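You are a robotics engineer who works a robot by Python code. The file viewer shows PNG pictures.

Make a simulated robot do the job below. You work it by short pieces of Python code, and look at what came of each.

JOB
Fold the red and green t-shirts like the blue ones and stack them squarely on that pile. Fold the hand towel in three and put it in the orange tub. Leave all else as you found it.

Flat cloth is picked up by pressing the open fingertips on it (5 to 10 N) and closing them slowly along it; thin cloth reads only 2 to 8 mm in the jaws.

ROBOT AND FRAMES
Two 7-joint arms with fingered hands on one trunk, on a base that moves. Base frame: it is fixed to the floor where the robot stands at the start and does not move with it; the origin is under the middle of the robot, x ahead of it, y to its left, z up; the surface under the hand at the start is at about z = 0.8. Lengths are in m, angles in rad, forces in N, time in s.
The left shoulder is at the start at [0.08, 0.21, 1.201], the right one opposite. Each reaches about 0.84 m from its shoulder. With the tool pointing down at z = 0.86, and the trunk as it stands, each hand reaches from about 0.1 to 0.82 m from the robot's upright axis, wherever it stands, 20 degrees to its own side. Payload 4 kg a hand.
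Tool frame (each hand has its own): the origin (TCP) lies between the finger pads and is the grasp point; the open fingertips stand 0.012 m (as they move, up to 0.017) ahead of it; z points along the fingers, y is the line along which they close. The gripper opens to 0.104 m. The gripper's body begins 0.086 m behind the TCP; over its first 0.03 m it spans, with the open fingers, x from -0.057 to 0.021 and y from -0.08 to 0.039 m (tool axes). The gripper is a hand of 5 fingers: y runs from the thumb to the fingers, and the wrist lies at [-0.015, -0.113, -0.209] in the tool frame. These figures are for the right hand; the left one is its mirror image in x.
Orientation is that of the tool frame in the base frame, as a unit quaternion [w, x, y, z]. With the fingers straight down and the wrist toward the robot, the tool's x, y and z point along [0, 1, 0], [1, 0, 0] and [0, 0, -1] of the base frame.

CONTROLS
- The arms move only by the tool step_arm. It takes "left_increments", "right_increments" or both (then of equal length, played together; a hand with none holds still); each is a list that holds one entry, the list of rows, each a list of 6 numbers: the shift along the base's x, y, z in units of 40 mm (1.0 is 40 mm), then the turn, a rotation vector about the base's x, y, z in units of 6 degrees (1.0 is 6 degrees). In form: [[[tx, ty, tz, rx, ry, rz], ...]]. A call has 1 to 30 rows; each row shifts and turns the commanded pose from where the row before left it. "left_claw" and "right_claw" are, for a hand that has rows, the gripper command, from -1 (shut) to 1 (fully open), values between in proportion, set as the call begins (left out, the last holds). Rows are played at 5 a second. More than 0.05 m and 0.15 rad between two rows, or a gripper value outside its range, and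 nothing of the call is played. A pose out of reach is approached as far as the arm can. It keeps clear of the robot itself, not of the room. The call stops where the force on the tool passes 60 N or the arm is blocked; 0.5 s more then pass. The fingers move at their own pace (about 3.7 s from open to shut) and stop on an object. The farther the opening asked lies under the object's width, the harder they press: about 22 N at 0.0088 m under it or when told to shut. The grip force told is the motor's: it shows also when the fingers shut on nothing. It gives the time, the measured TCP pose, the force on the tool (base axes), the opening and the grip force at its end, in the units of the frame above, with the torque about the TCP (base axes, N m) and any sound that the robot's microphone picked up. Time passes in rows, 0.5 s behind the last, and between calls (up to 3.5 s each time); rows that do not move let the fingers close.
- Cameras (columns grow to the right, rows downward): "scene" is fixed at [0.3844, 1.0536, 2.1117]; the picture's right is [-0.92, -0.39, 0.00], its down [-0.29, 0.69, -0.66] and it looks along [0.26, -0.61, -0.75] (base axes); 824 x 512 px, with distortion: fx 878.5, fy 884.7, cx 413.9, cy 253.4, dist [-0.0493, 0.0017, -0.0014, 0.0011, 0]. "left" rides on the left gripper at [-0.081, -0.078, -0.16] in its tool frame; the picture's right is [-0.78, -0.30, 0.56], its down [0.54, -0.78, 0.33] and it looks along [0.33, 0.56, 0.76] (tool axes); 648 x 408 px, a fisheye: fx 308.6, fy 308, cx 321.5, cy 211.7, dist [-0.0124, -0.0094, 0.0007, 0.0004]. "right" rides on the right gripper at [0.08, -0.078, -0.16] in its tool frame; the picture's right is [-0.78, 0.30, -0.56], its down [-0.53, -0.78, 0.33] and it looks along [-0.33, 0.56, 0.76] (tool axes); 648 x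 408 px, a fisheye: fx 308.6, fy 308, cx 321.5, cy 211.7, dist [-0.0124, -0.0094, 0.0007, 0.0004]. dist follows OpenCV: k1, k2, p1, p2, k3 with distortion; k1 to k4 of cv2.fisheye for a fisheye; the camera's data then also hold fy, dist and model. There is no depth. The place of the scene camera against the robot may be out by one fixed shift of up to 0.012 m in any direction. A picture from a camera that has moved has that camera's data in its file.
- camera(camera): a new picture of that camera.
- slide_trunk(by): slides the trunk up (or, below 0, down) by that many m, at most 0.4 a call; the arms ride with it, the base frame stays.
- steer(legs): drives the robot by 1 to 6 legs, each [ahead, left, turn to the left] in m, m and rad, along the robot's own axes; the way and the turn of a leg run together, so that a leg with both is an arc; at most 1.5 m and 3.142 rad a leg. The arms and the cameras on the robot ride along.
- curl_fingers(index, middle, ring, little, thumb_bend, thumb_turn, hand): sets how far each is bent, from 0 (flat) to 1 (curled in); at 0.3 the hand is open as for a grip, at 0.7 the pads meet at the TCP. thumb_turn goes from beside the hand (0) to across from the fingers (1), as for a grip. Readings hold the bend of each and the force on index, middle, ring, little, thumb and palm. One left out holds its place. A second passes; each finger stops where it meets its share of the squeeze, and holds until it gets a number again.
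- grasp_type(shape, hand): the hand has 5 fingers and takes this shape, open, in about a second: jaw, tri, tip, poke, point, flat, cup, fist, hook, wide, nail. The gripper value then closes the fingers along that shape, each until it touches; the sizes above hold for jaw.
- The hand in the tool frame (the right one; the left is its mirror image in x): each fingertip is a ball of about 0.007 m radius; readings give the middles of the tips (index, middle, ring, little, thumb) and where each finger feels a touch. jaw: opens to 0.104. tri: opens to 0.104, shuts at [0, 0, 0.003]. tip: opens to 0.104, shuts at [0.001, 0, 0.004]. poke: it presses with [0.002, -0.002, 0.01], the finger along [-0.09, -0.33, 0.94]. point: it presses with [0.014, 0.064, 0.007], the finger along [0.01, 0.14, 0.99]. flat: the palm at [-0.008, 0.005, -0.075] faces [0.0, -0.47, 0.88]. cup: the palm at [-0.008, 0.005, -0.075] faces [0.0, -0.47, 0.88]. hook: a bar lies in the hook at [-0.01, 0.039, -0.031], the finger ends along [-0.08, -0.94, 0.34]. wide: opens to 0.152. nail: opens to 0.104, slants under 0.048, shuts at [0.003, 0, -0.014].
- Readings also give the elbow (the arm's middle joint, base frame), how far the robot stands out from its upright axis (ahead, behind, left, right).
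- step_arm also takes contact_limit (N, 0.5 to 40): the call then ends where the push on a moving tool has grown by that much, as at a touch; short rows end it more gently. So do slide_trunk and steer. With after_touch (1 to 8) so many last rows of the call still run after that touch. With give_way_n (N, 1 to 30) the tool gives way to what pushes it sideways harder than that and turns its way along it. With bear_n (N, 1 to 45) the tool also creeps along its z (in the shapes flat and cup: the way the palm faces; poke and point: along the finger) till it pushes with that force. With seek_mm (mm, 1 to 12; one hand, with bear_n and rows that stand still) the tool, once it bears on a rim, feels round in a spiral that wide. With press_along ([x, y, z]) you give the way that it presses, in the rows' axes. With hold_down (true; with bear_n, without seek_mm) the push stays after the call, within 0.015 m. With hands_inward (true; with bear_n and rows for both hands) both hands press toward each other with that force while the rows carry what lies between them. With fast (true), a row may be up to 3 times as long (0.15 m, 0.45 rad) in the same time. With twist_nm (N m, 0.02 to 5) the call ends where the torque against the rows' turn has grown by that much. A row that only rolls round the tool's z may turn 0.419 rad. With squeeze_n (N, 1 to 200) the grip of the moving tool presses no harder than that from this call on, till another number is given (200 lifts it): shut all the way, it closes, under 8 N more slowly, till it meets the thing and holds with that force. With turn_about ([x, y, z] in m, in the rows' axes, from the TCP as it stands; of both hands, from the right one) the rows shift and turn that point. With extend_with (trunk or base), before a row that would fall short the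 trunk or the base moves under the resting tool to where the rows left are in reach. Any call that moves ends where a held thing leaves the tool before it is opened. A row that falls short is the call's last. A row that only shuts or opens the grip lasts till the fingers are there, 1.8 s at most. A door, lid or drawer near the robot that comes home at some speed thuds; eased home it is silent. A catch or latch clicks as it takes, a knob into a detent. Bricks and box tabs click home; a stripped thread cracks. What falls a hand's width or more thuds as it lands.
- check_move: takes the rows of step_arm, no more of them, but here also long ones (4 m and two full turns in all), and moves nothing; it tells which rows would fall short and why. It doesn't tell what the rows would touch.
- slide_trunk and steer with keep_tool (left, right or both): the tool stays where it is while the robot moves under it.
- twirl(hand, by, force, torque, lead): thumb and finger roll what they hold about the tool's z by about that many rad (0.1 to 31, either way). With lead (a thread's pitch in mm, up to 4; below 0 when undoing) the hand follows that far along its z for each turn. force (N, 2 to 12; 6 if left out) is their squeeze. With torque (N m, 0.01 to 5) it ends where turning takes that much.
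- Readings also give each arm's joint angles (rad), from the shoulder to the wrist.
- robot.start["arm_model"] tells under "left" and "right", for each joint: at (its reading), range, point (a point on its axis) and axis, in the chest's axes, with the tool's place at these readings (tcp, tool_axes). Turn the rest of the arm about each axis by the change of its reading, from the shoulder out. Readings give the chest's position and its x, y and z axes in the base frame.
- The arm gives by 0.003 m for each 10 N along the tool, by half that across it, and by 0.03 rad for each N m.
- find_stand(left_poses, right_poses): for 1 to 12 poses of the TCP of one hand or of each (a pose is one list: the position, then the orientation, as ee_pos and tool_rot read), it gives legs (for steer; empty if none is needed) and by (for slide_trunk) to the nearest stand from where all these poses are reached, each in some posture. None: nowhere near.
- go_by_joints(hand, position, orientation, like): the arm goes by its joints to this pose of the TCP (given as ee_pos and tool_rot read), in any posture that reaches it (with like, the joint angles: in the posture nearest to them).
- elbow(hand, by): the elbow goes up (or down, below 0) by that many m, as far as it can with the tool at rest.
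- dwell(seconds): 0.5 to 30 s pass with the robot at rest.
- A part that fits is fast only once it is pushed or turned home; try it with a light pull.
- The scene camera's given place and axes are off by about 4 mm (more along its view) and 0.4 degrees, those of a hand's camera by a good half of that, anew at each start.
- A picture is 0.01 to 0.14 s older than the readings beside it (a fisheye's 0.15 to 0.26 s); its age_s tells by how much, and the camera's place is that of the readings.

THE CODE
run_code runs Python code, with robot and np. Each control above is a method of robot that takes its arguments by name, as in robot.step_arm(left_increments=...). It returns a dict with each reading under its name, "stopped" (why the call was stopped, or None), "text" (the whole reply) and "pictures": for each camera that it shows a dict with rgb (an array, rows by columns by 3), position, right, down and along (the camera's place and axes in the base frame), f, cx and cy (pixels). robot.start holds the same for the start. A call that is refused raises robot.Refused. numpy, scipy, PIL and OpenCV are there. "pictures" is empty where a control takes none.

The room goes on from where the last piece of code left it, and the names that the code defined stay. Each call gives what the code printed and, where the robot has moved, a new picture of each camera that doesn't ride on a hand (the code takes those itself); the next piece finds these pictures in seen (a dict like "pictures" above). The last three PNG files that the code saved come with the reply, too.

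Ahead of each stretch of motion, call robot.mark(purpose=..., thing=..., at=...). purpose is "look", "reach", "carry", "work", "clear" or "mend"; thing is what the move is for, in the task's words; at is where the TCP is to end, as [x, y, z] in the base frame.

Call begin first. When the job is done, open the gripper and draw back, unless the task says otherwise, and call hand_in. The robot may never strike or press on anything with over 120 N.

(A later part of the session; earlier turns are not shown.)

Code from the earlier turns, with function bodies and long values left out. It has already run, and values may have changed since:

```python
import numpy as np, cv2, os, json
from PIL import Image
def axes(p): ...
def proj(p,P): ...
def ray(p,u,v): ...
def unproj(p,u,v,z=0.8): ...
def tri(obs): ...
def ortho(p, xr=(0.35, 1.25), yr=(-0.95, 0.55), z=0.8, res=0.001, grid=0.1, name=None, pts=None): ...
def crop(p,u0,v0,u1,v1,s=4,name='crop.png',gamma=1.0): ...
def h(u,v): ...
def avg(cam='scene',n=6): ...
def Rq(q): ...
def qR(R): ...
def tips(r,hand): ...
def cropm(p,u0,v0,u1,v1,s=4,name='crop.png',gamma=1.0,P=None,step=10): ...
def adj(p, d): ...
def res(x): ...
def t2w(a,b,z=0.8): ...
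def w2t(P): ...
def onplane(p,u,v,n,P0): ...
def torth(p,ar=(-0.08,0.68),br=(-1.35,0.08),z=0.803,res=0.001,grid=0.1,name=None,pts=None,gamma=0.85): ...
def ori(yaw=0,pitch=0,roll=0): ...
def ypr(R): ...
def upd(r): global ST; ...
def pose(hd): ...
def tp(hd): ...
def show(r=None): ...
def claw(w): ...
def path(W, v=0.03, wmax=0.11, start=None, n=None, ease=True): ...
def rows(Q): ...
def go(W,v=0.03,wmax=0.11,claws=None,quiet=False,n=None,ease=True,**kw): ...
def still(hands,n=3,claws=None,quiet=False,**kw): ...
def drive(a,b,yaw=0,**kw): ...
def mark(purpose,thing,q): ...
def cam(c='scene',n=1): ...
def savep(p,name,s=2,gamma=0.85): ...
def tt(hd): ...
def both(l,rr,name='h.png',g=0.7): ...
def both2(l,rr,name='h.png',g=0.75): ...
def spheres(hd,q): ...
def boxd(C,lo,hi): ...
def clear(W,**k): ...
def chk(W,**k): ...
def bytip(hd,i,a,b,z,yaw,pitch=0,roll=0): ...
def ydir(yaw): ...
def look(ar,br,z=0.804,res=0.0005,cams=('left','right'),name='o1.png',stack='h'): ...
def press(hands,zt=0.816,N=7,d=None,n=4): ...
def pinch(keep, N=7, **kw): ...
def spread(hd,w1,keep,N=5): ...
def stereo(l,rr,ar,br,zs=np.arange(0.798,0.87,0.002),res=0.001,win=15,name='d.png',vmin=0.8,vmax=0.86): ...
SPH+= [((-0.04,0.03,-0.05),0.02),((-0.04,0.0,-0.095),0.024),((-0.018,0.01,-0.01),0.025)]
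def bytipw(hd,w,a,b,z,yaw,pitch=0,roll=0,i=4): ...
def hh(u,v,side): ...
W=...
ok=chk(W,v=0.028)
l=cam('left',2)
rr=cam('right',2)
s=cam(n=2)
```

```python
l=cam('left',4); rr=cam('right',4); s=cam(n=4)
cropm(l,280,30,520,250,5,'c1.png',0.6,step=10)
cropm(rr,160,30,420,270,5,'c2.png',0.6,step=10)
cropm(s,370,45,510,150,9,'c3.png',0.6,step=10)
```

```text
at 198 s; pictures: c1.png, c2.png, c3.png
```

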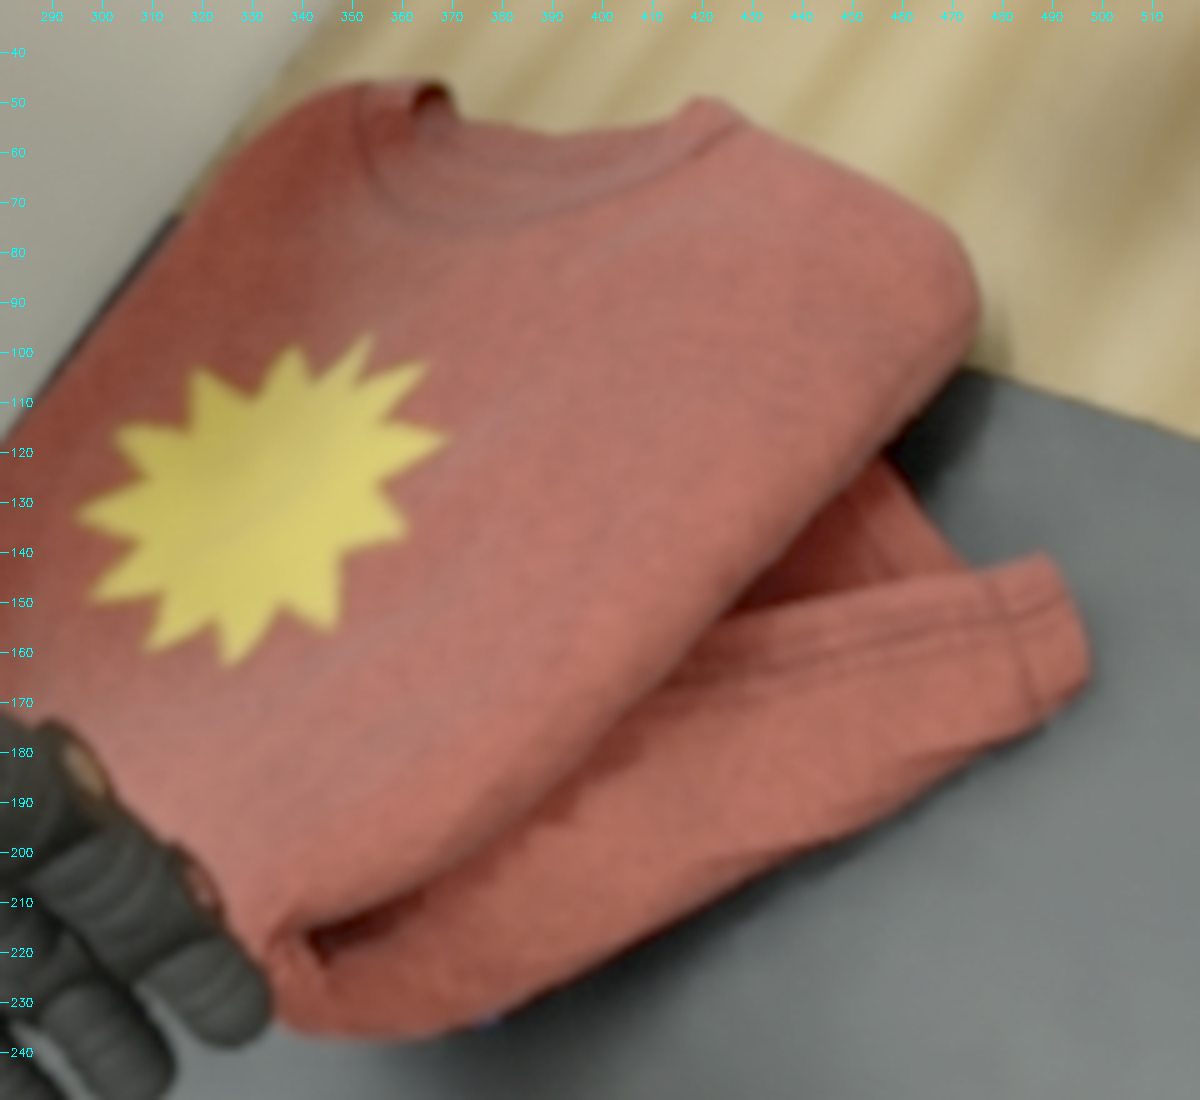

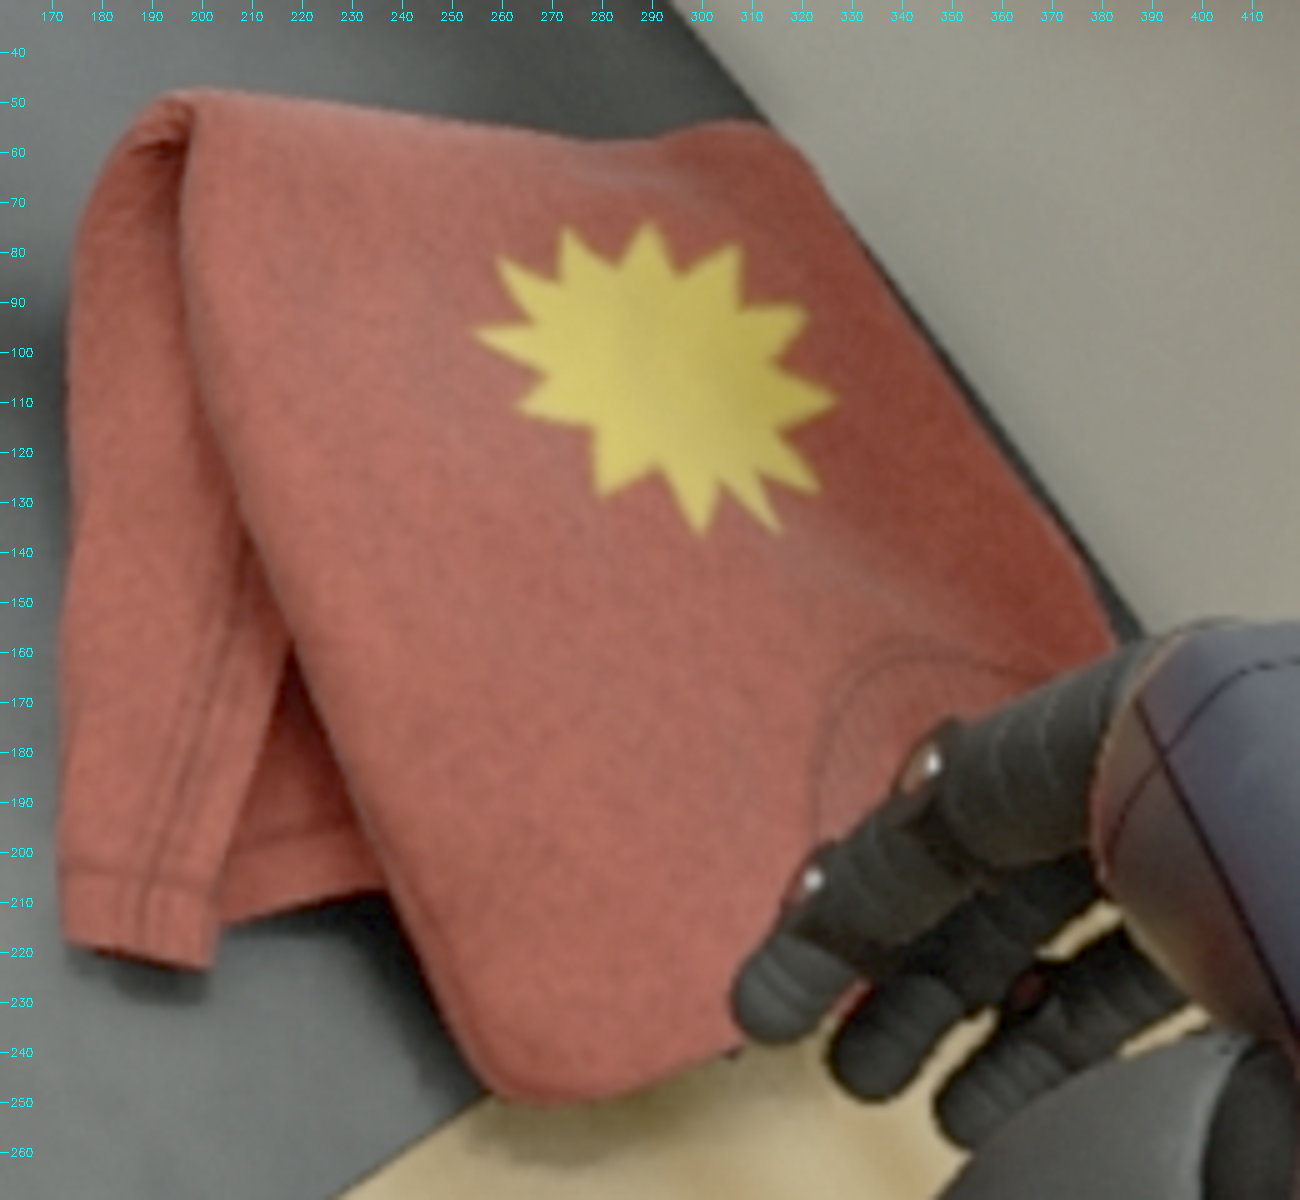

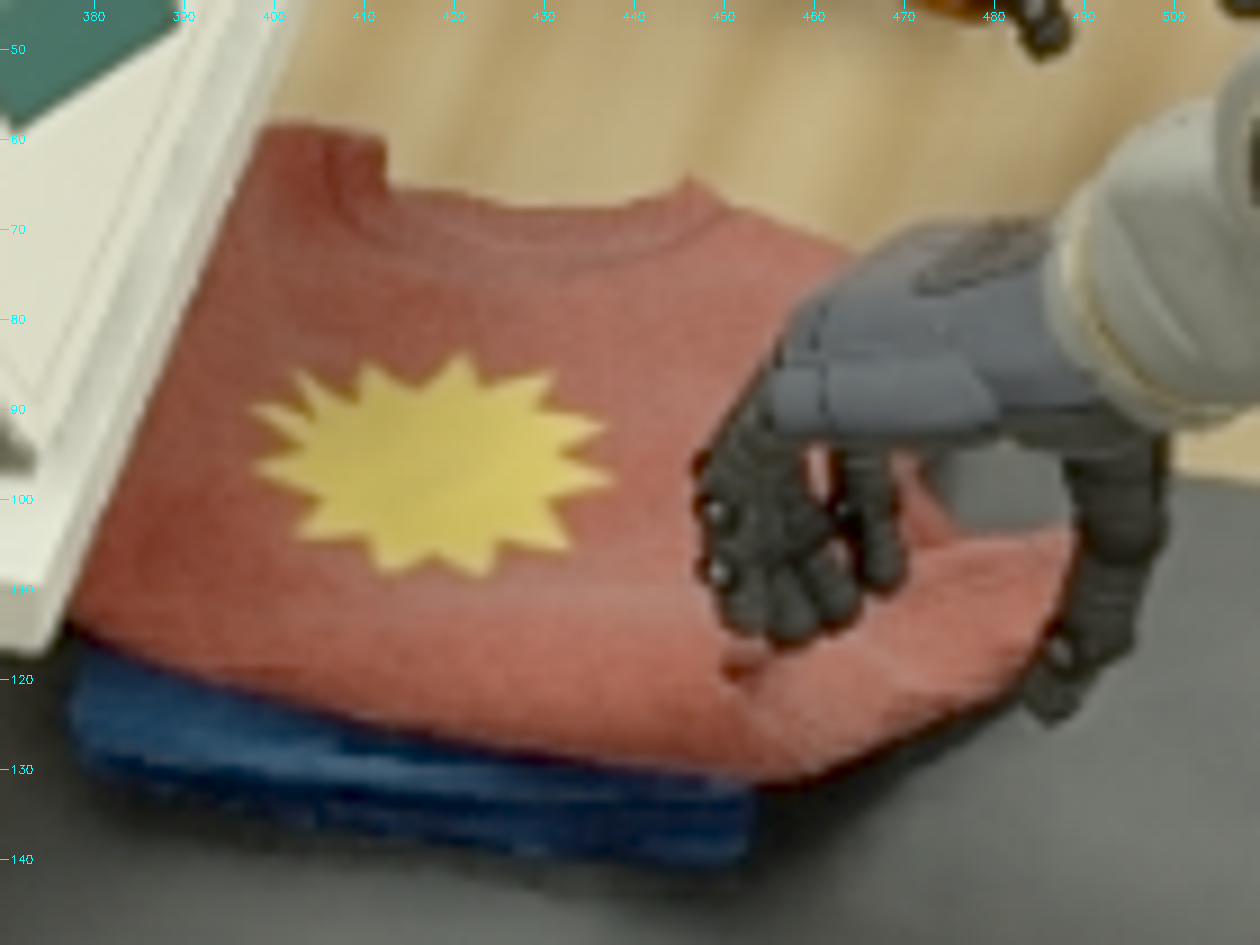

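```python
show()
l=cam('left',3); rr=cam('right',3); s=cam('scene',3)
both2(l,rr)
savep(s,'s.png')
```

```text
left [ 0.2394 -0.7444  0.9253] [-28.1   2.1   0.6] F [-0.3, -0.1, -0.5] open 0.0415 grip 0.1 ff [0.1, 0.0, 0.0, 0.0, 0.1, 0.1] elb [-0.04 -0.54  0.93]
right [ 0.2391 -1.      0.926 ] [28.2  2.  -0. ] F [-0.3, 0.8, 0.4] open 0.0397 grip 0.1 ff [0.1, 0.0, 0.1, 0.0, 0.0, 0.0] elb [-0.05 -1.21  0.95]
base [-0.209 -0.86 ] -0.2 chest z 1.2004
at 198 s; pictures: h.png, s.png
```

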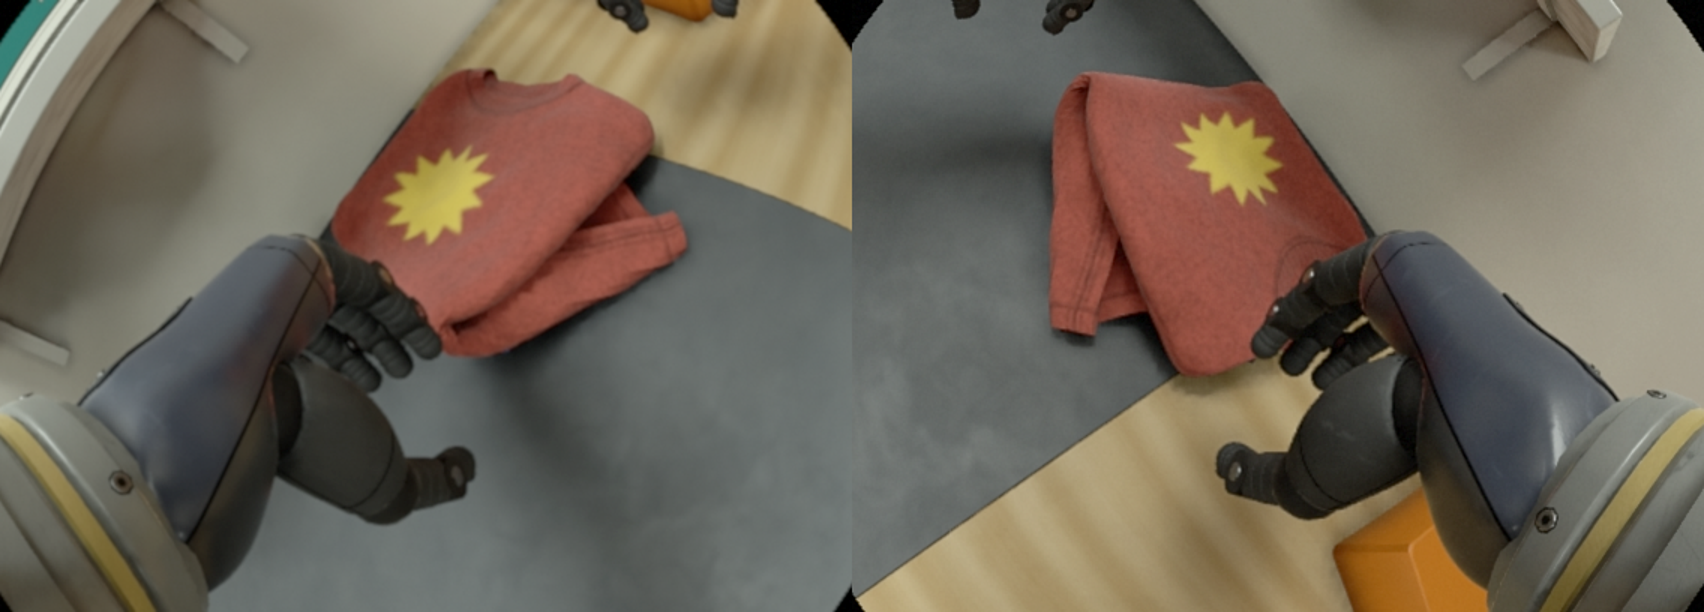

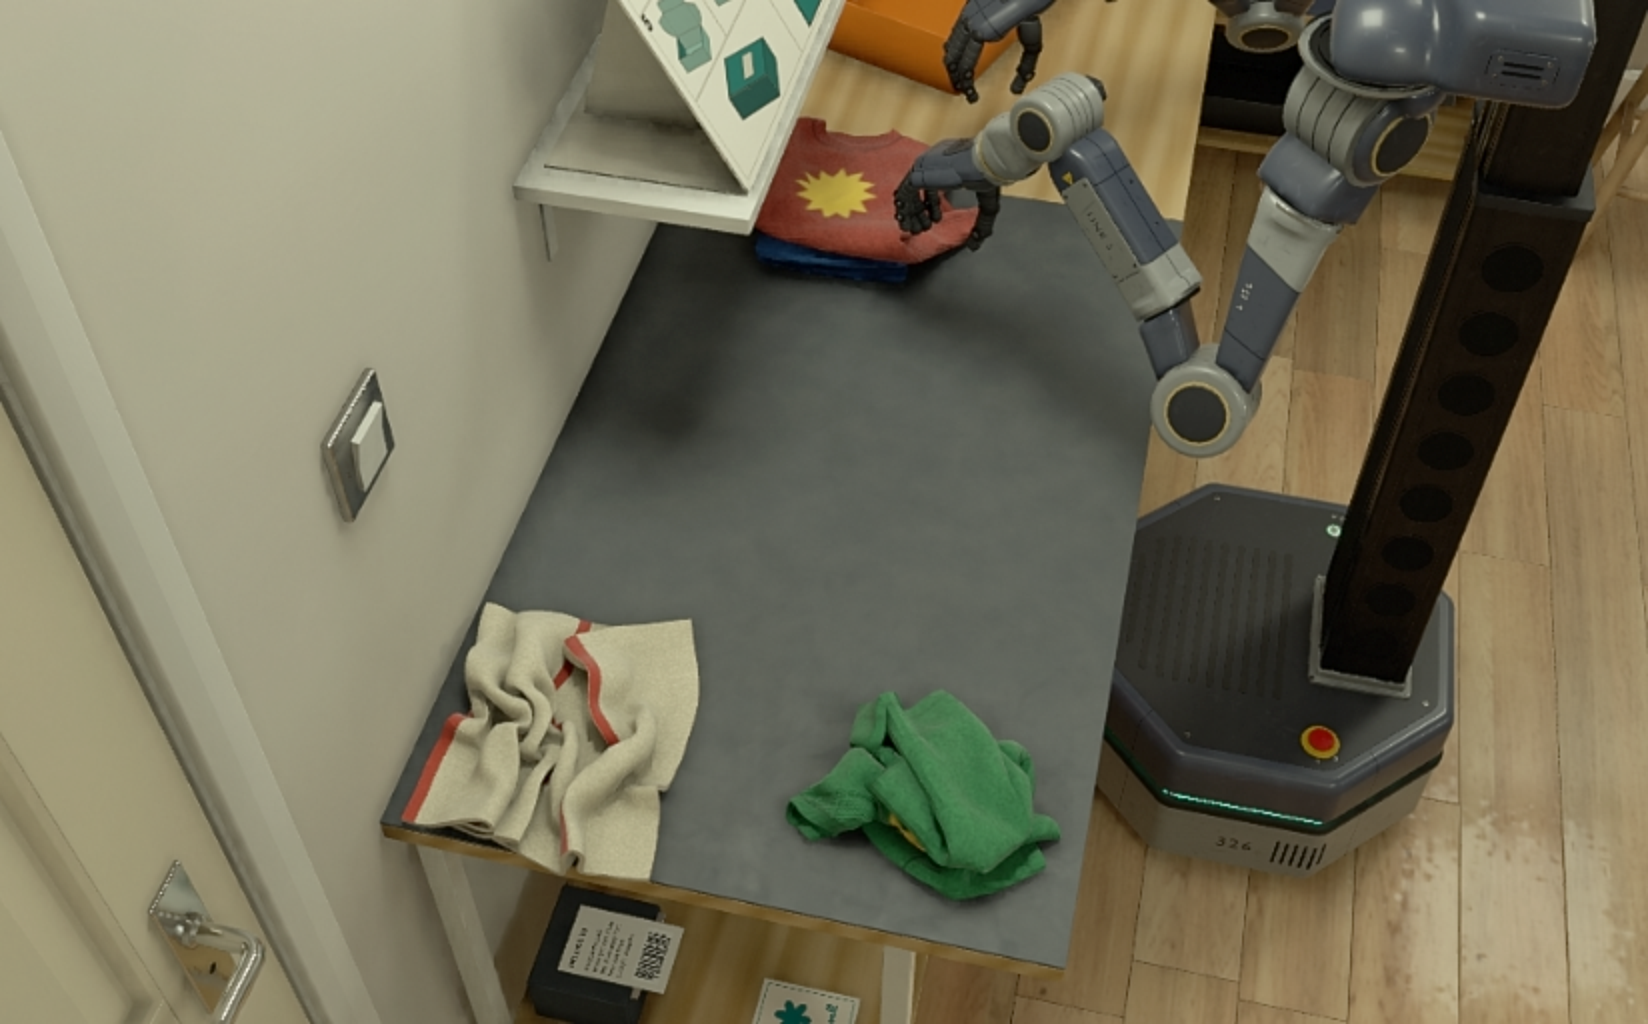

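```python
cropm(l,240,20,520,260,5,'c1.png',0.8)
cropm(rr,150,30,430,270,5,'c2.png',0.8)
cropm(s,360,40,520,150,9,'c3.png',0.8)
```

```text
at 198 s; pictures: c1.png, c2.png, c3.png
```

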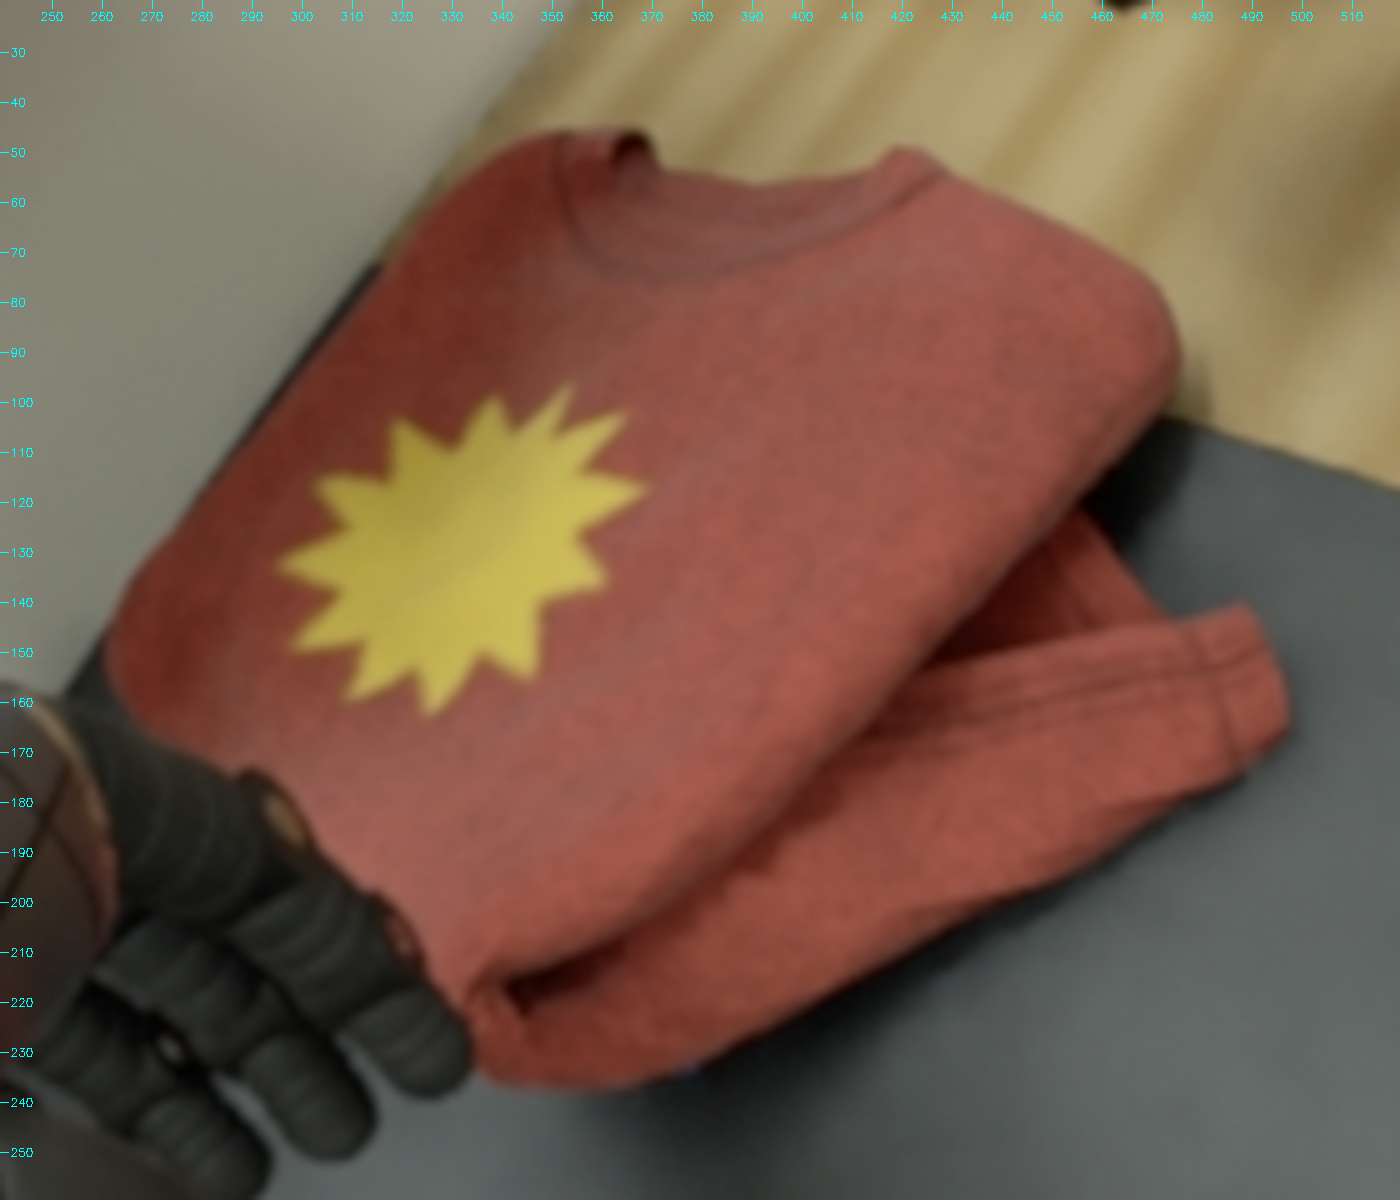

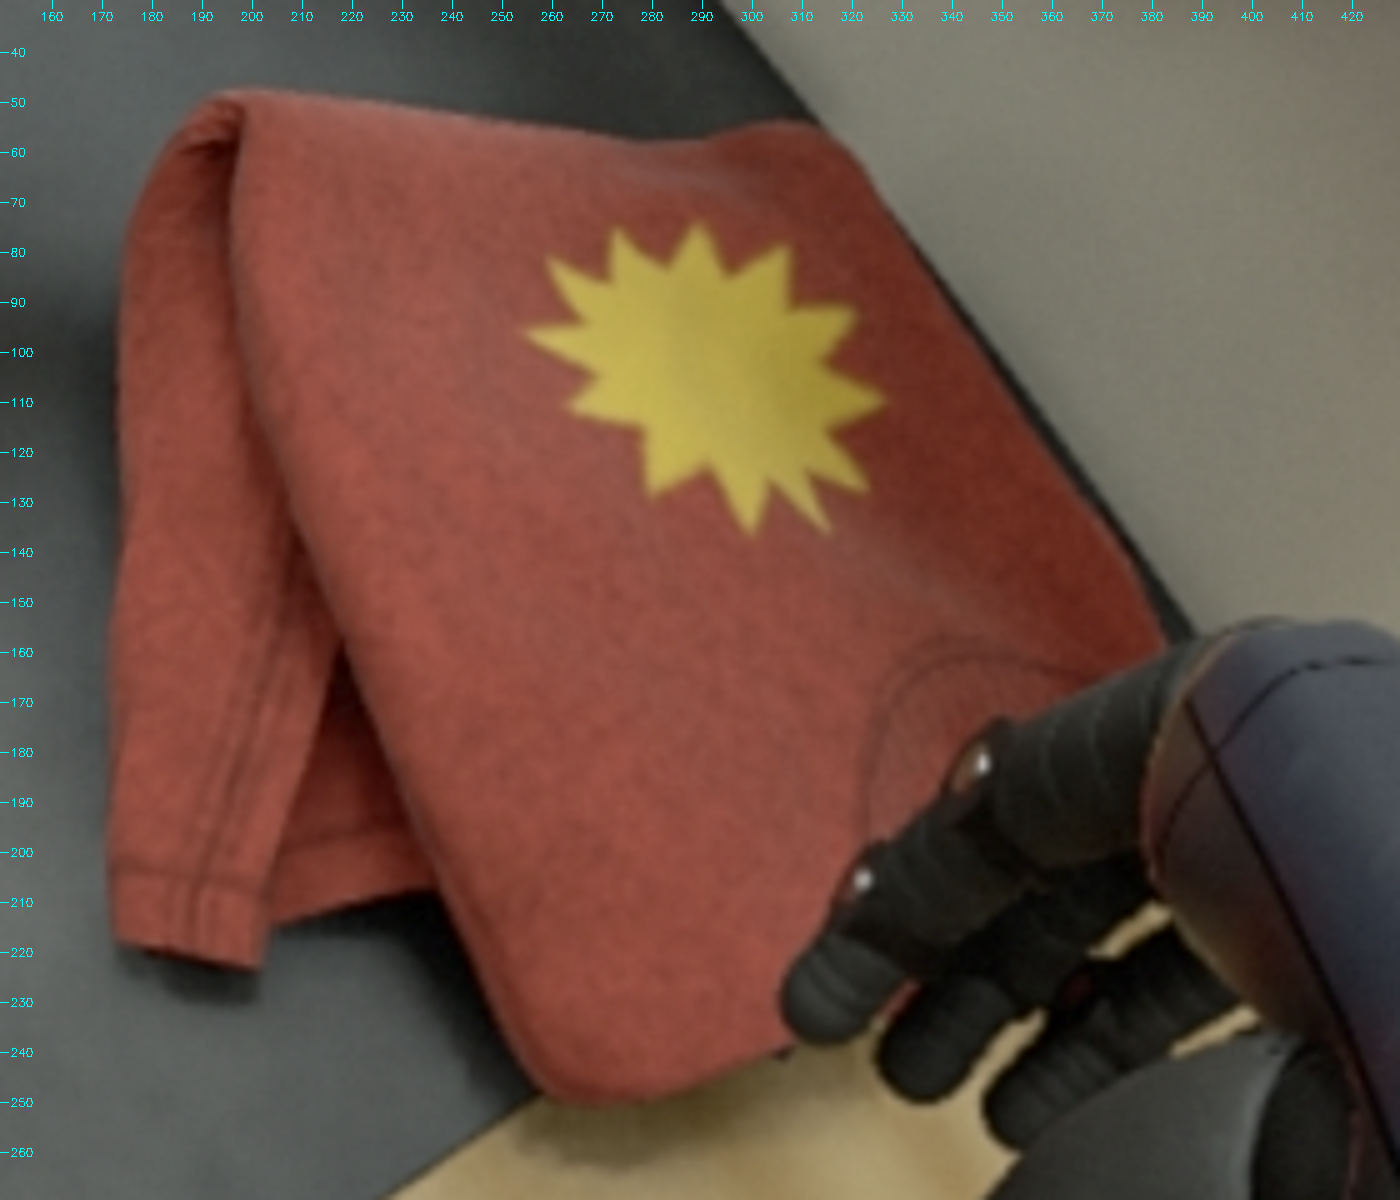

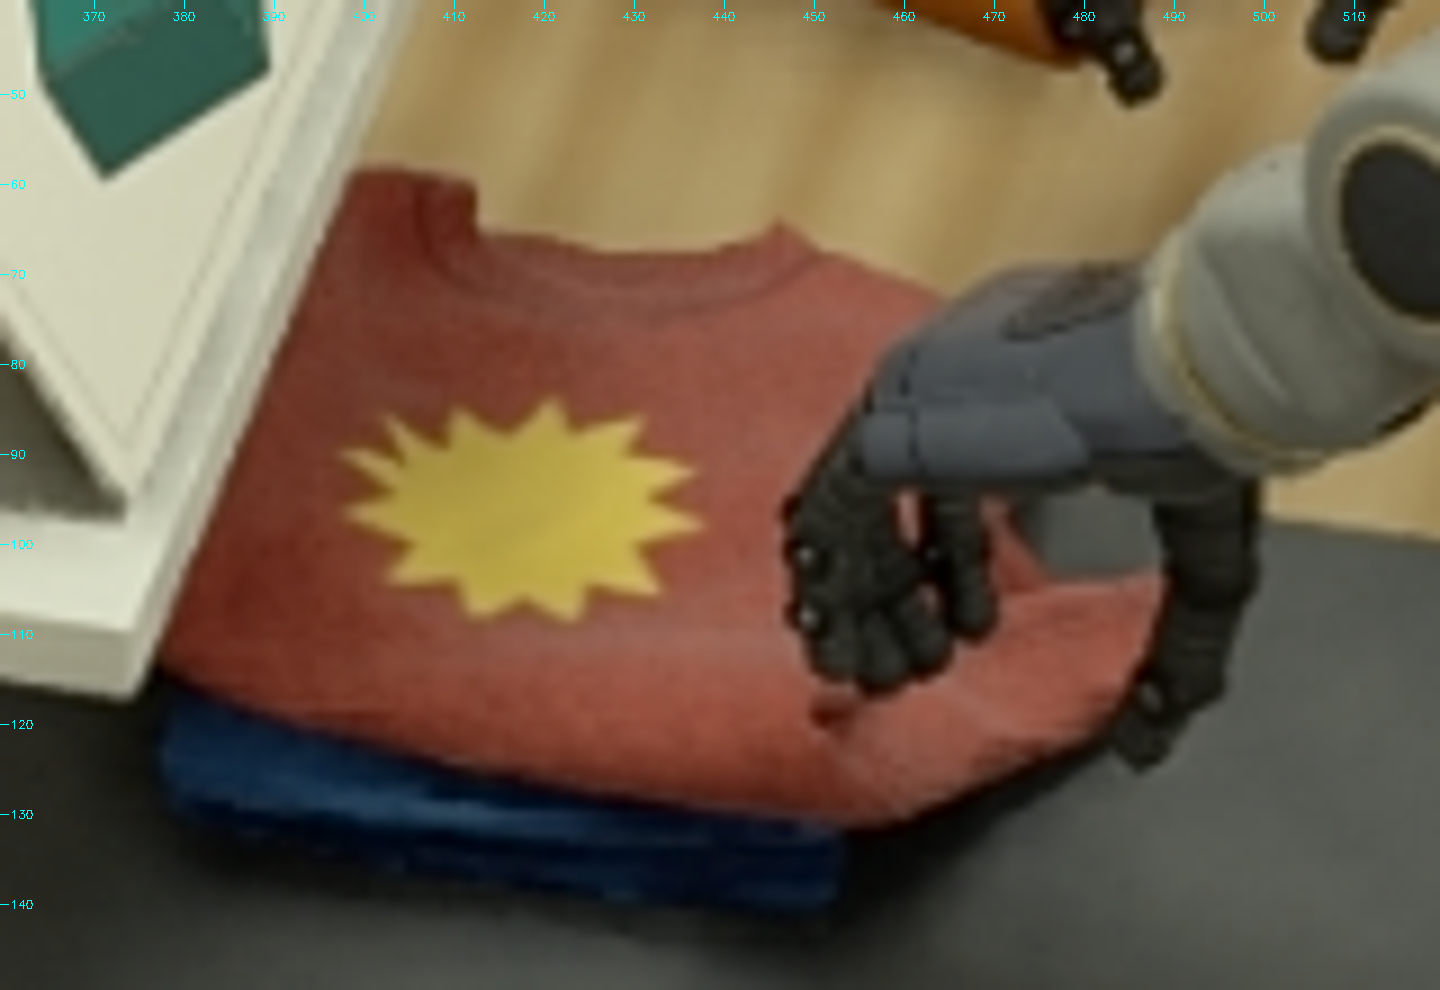

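```python
def T(*o):
    X,e=tri(list(o)); return w2t(X).round(4),e
print('near collar tip',T((l,419,49),(s,446,64)))
print('far collar tip',T((l,364,46),(s,412,59.5)))
print('near hem in',T((l,488,140.5),(rr,301-100,223)))
print('near hem out',T((l,498,165),(rr,173,217)))
print('near shoulder',T((l,471,79),(rr,265,250)))
print('near fold corner',T((l,335,216),(rr,197,48),(s,450,118)))
print('collar seam front',T((l,365,75),(rr,333,161)))
Z,C=stereo(l,rr,(0.18,0.53),(-1.03,-0.74),zs=np.arange(0.798,0.92,0.002),vmin=0.8,vmax=0.91,name='d.png')
np.set_printoptions(linewidth=250)
print('b   ',np.round(-0.74-np.arange(10,290,20)*0.001,2))
for i in range(10,350,20):
    print('%.2f'%(0.53-i*0.001),' '.join(('%.3f'%Z[i,j] if C[i,j]>0.4 else '  -  ') for j in range(10,290,20)))
```

```text
near collar tip (array([ 0.3543, -0.994 ,  0.8496]), [0.0028, 0.0028])
far collar tip (array([ 0.4349, -0.9826,  0.8573]), [0.0026, 0.0026])
near hem in (array([ 0.2388, -0.919 ,  0.8088]), [0.0005, 0.0005])
near hem out (array([ 0.219 , -0.8999,  0.8037]), [0.0004, 0.0004])
near shoulder (array([ 0.2745, -0.9735,  0.8303]), [0.0049, 0.0049])
near fold corner (array([ 0.2964, -0.7695,  0.879 ]), [0.0011, 0.0031, 0.0034])
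collar seam front (array([ 0.3976, -0.9334,  0.851 ]), [0.0028, 0.0028])
b    [-0.75 -0.77 -0.79 -0.81 -0.83 -0.85 -0.87 -0.89 -0.91 -0.93 -0.95 -0.97 -0.99 -1.01]
0.52 0.830 0.852   -   0.898   -     -     -   0.856   -   0.830   -   0.912 0.918 0.828
0.50   -   0.876   -     -     -   0.800   -     -     -   0.842 0.798 0.910 0.900   -  
0.48 0.918 0.888 0.834   -   0.836   -     -     -     -   0.874 0.836 0.890   -   0.834
0.46   -   0.848 0.798   -   0.838 0.840 0.836   -   0.862 0.888 0.824 0.862 0.902   -  
0.44 0.914 0.850 0.852 0.838 0.800 0.864 0.856   -   0.900 0.902 0.848 0.804 0.850   -  
0.42 0.878 0.854 0.854 0.890 0.862 0.862 0.854 0.858 0.814 0.850 0.896   -   0.802   -  
0.40 0.830 0.862 0.862 0.860 0.858 0.854 0.882   -     -   0.910 0.910 0.822   -   0.886
0.38 0.838   -   0.866 0.900 0.828 0.830 0.830   -     -   0.852 0.882 0.848   -   0.898
0.36 0.826 0.866 0.866   -   0.850 0.856 0.858 0.860   -   0.852 0.850   -     -     -  
0.34 0.846 0.870   -   0.832   -   0.856 0.860   -     -     -   0.876   -     -     -  
0.32   -   0.876 0.876 0.902   -   0.876   -     -     -     -     -     -   0.918 0.818
0.30 0.852 0.876 0.870 0.914   -   0.844 0.832 0.828 0.814 0.852 0.846   -   0.814 0.846
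0.28 0.860 0.874 0.868 0.862 0.854 0.854 0.856 0.850 0.840   -   0.834   -   0.850 0.870
0.26 0.798   -   0.838 0.832 0.820 0.864 0.858 0.824 0.850 0.844 0.798 0.916 0.882 0.798
0.24 0.804 0.904   -   0.830 0.818 0.814 0.814 0.808 0.812 0.852 0.886 0.876 0.798 0.798
0.22   -   0.798 0.798   -   0.806 0.798 0.810 0.798 0.806 0.804   -     -   0.828 0.848
0.20 0.798   -   0.840   -   0.902 0.848   -   0.808 0.910   -     -     -   0.874 0.874
at 198 s; pictures: d.png
```

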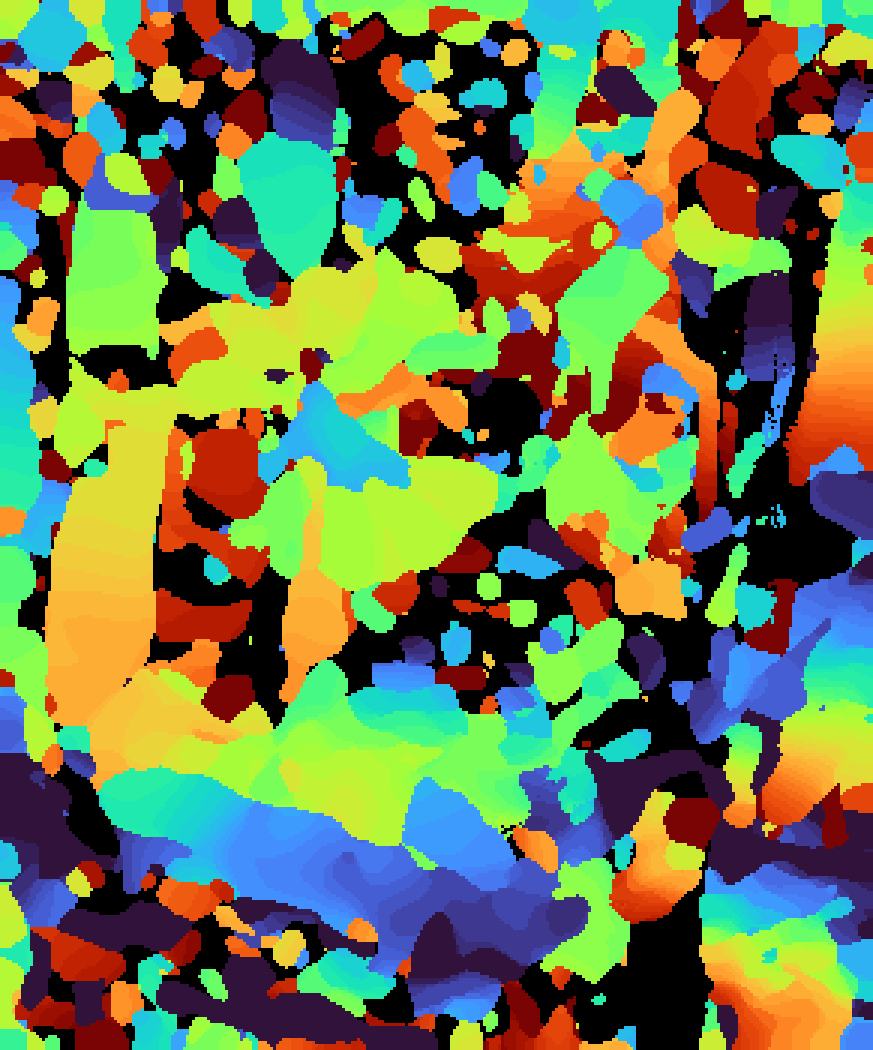

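```python
A=torth(l,ar=(0.2,0.55),br=(-1.05,-0.72),z=0.85,res=0.0005,grid=0.05,gamma=0.7)
B=torth(rr,ar=(0.2,0.55),br=(-1.05,-0.72),z=0.85,res=0.0005,grid=0.05,gamma=0.7)
Cc=torth(s,ar=(0.2,0.55),br=(-1.05,-0.72),z=0.85,res=0.0005,grid=0.05,gamma=0.7)
Image.fromarray(np.hstack([A,B,Cc])).save('o1.png')
W={'left':[(0.27,-0.86,0.93,-60,0,5),(0.305,-0.952,0.885,-80,0,10),(0.305,-0.952,0.84,-80,0,10),(0.305,-0.92,0.91,-80,-5,10),(0.305,-0.8,0.955,-75,-10,10),(0.30,-0.62,0.91,-70,-15,10)],
   'right':[(0.38,-1.0,0.93,55,8,-10),(0.455,-0.955,0.895,80,10,-20),(0.455,-0.955,0.845,80,10,-20),(0.455,-0.92,0.91,78,25,-22),(0.455,-0.8,0.955,72,38,-22),(0.45,-0.62,0.91,70,38,-22)]}
chk(W)
```

```text
clear {'left': {'shelf': np.float64(0.038), 'wall': np.float64(0.234), 'table': np.float64(0.029)}, 'right': {'shelf': np.float64(0.01), 'wall': np.float64(0.102), 'table': np.float64(0.038)}, 'hands': np.float64(-0.001)}
28 rows: every row is in reach
at 198 s; pictures: scene, o1.png
```

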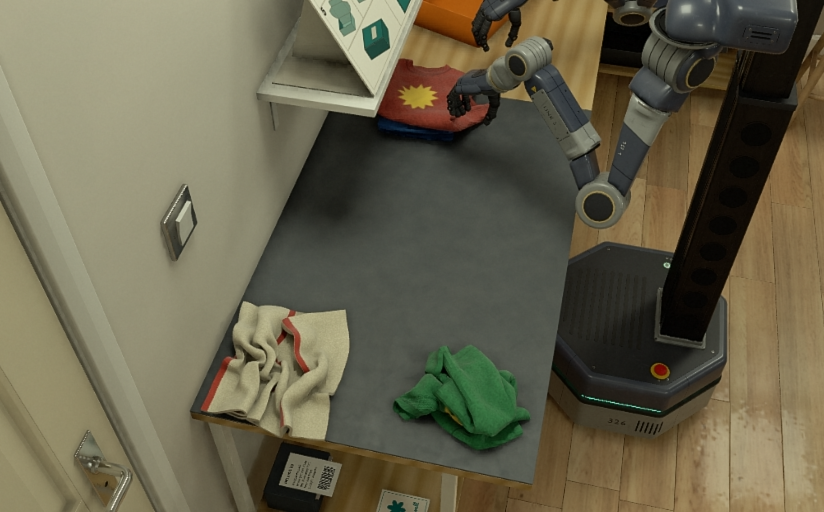

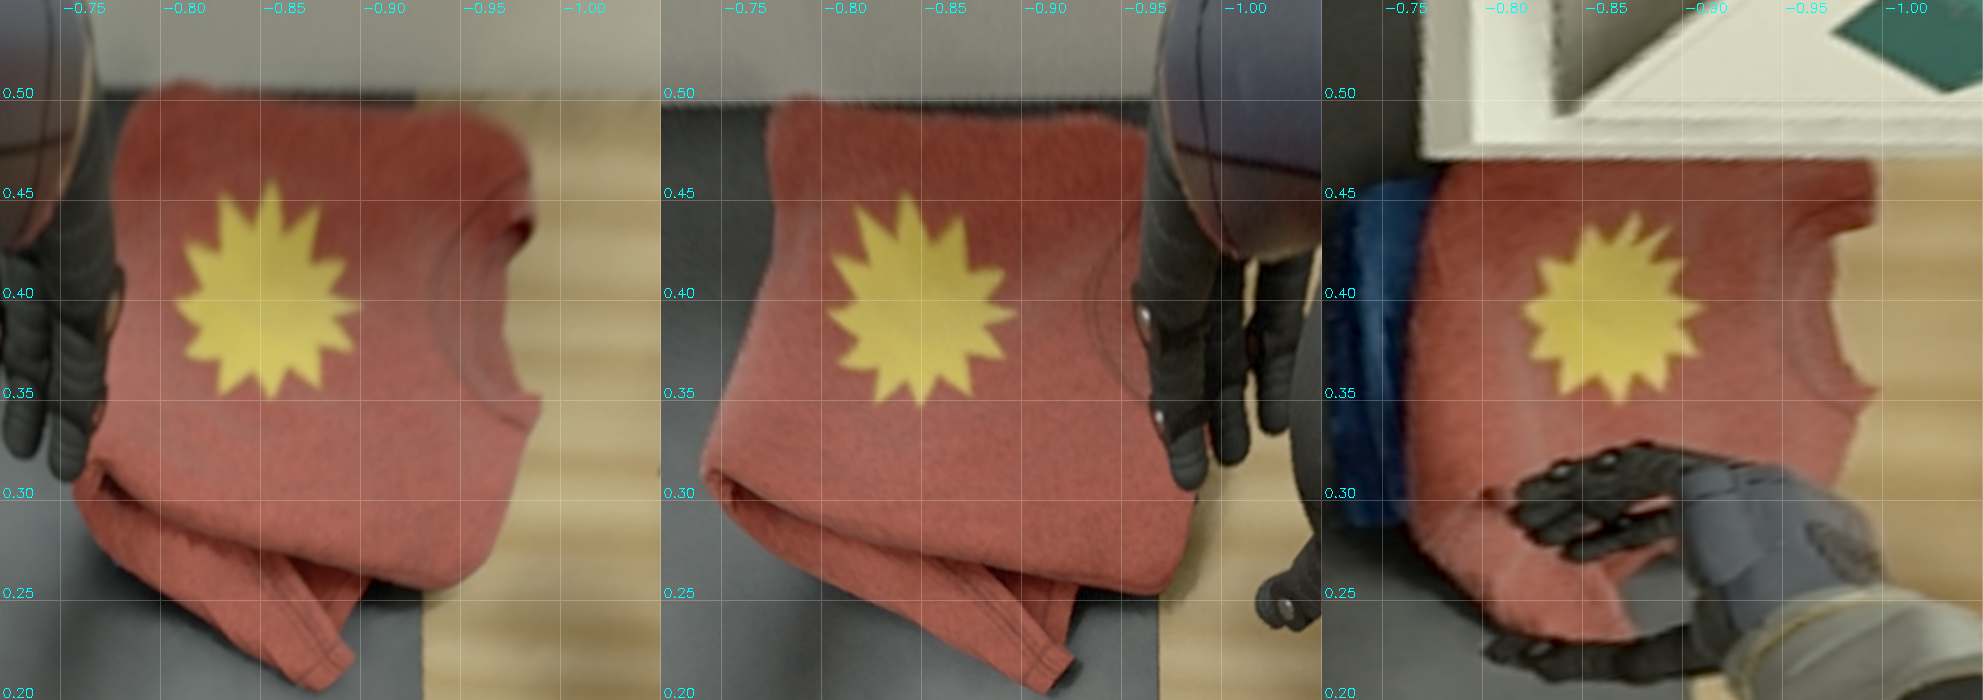

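```python
print(SPH)
def cl2(ql=None,qr=None):
    o=[]
    for hd,q in (('left',ql),('right',qr)):
        if q is None: continue
        C,rad=spheres(hd,q)
        o+=[(boxd(C,np.array([0.38,-0.95,1.095]),np.array([0.62,-0.478,1.42]))-rad).min(),(0.6-C[:,0]-rad).min()]
    if ql is not None and qr is not None:
        A,ra=spheres('left',ql); B,rb=spheres('right',qr); D=np.linalg.norm(A[:,None]-B[None],axis=2)-ra[:,None]-rb[None]
        o+=[D.min(),*np.unravel_index(D.argmin(),D.shape)]
    return np.round(o,3)
for ql,qr in zip(W['left'],W['right']): print(cl2(ql,qr))
print()
for yl in(-90,-75):
  for pl in(0,15):
    for rl in(10,20):
      for yr,pr,rr_ in((80,15,-10),(80,30,-10),(75,42,-10),(90,45,-10),(65,40,0)):
        print(yl,pl,rl,yr,pr,rr_,cl2((0.30,-0.8,0.95,yl,pl,rl),(0.455,-0.8,0.95,yr,pr,rr_)))
```

```text
[((-0.015, -0.113, -0.209), 0.065), ((-0.015, -0.071, -0.153), 0.048), ((-0.018, -0.03, -0.11), 0.045), ((-0.018, 0.01, -0.09), 0.04), ((0.08, -0.078, -0.165), 0.03), ((-0.015, 0.04, -0.05), 0.03), ((0, -0.05, -0.06), 0.02), ((-0.04, 0.03, -0.05), 0.02), ((-0.04, 0.0, -0.095), 0.024), ((-0.018, 0.01, -0.01), 0.025)]
[0.081 0.264 0.05  0.162 0.076 5.    3.   ]
[0.051 0.24  0.064 0.102 0.005 3.    4.   ]
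[6.00e-02 2.40e-01 9.10e-02 1.02e-01 3.00e-03 3.00e+00 4.00e+00]
[4.80e-02 2.39e-01 5.90e-02 1.07e-01 2.00e-03 5.00e+00 4.00e+00]
[ 3.80e-02  2.35e-01  1.50e-02  1.08e-01 -1.00e-03  5.00e+00  4.00e+00]
[5.40e-02 2.36e-01 5.10e-02 1.14e-01 1.00e-03 5.00e+00 4.00e+00]

-90 0 10 80 15 -10 [ 0.037  0.249 -0.058  0.092  0.023  3.     4.   ]
-90 0 10 80 30 -10 [ 0.037  0.249 -0.015  0.095  0.031  5.     4.   ]
-90 0 10 75 42 -10 [0.037 0.249 0.024 0.099 0.025 5.    4.   ]
-90 0 10 90 45 -10 [0.037 0.249 0.033 0.094 0.067 5.    4.   ]
-90 0 10 65 40 0 [0.037 0.249 0.016 0.093 0.021 5.    4.   ]
-90 0 20 80 15 -10 [ 0.062  0.26  -0.058  0.092  0.029  3.     4.   ]
-90 0 20 80 30 -10 [ 0.062  0.26  -0.015  0.095  0.033  5.     4.   ]
-90 0 20 75 42 -10 [0.062 0.26  0.024 0.099 0.026 5.    4.   ]
-90 0 20 90 45 -10 [0.062 0.26  0.033 0.094 0.07  5.    4.   ]
-90 0 20 65 40 0 [0.062 0.26  0.016 0.093 0.022 5.    4.   ]
-90 15 10 80 15 -10 [ 0.037  0.249 -0.058  0.092  0.036  5.     4.   ]
-90 15 10 80 30 -10 [ 0.037  0.249 -0.015  0.095  0.042  5.     4.   ]
-90 15 10 75 42 -10 [0.037 0.249 0.024 0.099 0.039 5.    4.   ]
-90 15 10 90 45 -10 [0.037 0.249 0.033 0.094 0.074 7.    3.   ]
-90 15 10 65 40 0 [0.037 0.249 0.016 0.093 0.033 5.    4.   ]
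-90 15 20 80 15 -10 [ 0.064  0.26  -0.058  0.092  0.038  5.     4.   ]
-90 15 20 80 30 -10 [ 0.064  0.26  -0.015  0.095  0.044  5.     4.   ]
-90 15 20 75 42 -10 [0.064 0.26  0.024 0.099 0.04  5.    4.   ]
-90 15 20 90 45 -10 [0.064 0.26  0.033 0.094 0.084 7.    3.   ]
-90 15 20 65 40 0 [0.064 0.26  0.016 0.093 0.034 5.    4.   ]
-75 0 10 80 15 -10 [ 0.049  0.243 -0.058  0.092  0.023  3.     4.   ]
-75 0 10 80 30 -10 [ 0.049  0.243 -0.015  0.095  0.032  5.     4.   ]
-75 0 10 75 42 -10 [0.049 0.243 0.024 0.099 0.028 5.    4.   ]
-75 0 10 90 45 -10 [0.049 0.243 0.033 0.094 0.066 7.    3.   ]
-75 0 10 65 40 0 [0.049 0.243 0.016 0.093 0.023 5.    4.   ]
-75 0 20 80 15 -10 [ 0.062  0.252 -0.058  0.092  0.025  3.     4.   ]
-75 0 20 80 30 -10 [ 0.062  0.252 -0.015  0.095  0.031  5.     4.   ]
-75 0 20 75 42 -10 [0.062 0.252 0.024 0.099 0.025 5.    4.   ]
-75 0 20 90 45 -10 [0.062 0.252 0.033 0.094 0.067 5.    4.   ]
-75 0 20 65 40 0 [0.062 0.252 0.016 0.093 0.021 5.    4.   ]
-75 15 10 80 15 -10 [ 0.056  0.247 -0.058  0.092  0.036  5.     4.   ]
-75 15 10 80 30 -10 [ 0.056  0.247 -0.015  0.095  0.043  5.     4.   ]
-75 15 10 75 42 -10 [0.056 0.247 0.024 0.099 0.041 5.    4.   ]
-75 15 10 90 45 -10 [0.056 0.247 0.033 0.094 0.074 7.    3.   ]
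-75 15 10 65 40 0 [0.056 0.247 0.016 0.093 0.035 5.    4.   ]
-75 15 20 80 15 -10 [ 0.07   0.257 -0.058  0.092  0.036  5.     4.   ]
-75 15 20 80 30 -10 [ 0.07   0.257 -0.015  0.095  0.042  5.     4.   ]
-75 15 20 75 42 -10 [0.07  0.257 0.024 0.099 0.039 5.    4.   ]
-75 15 20 90 45 -10 [0.07  0.257 0.033 0.094 0.083 5.    4.   ]
-75 15 20 65 40 0 [0.07  0.257 0.016 0.093 0.033 5.    4.   ]
at 198 s; pictures: none, as the robot has not moved
```

```python
np.set_printoptions(suppress=True)
W={'left':[(0.262,-0.85,0.93,-55,0,5),(0.297,-0.947,0.885,-85,0,10)],
   'right':[(0.37,-1.02,0.935,65,10,-4),(0.452,-0.953,0.897,85,15,-8)]}
if chk(W):
    mark('mend','red t-shirt',W['right'][-1])
    go(W,claws={'left':claw(0.03),'right':claw(0.03)})
    l=cam('left',2); rr=cam('right',2); s=cam('scene',2); both2(l,rr)
    print(tt('left').round(3)); print(tt('right').round(3))
    look((0.2,0.55),(-1.08,-0.72),z=0.85)
```

```text
clear {'left': {'shelf': np.float64(0.049), 'wall': np.float64(0.25), 'table': np.float64(0.073)}, 'right': {'shelf': np.float64(0.061), 'wall': np.float64(0.094), 'table': np.float64(0.087)}, 'hands': np.float64(0.049)}
13 rows: every row is in reach
stopped: None t 200.9
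left [ 0.2974 -0.9481  0.8851] [-84.8   0.2   9.5] F [0.3, 0.0, -0.2] open 0.0298 grip 0.1 ff [0.0, 0.0, 0.0, 0.0, 0.0, 0.0] elb [ 0.1  -0.6   1.01]
right [ 0.4527 -0.9532  0.8964] [84.7 15.1 -7.8] F [-0.2, -1.0, -0.3] open 0.0316 grip 0.0 ff [0.0, 0.0, 0.0, 0.0, 0.0, 0.0] elb [ 0.12 -1.16  1.06]
base [-0.209 -0.86 ] -0.2 chest z 1.1997
[[ 0.294 -0.97   0.88 ]
 [ 0.311 -0.969  0.883]
 [ 0.326 -0.967  0.89 ]
 [ 0.339 -0.969  0.904]
 [ 0.295 -0.925  0.882]]
[[ 0.449 -0.931  0.898]
 [ 0.466 -0.933  0.899]
 [ 0.482 -0.933  0.905]
 [ 0.494 -0.938  0.919]
 [ 0.452 -0.974  0.888]]
at 201 s; pictures: scene, h.png, o1.png
```

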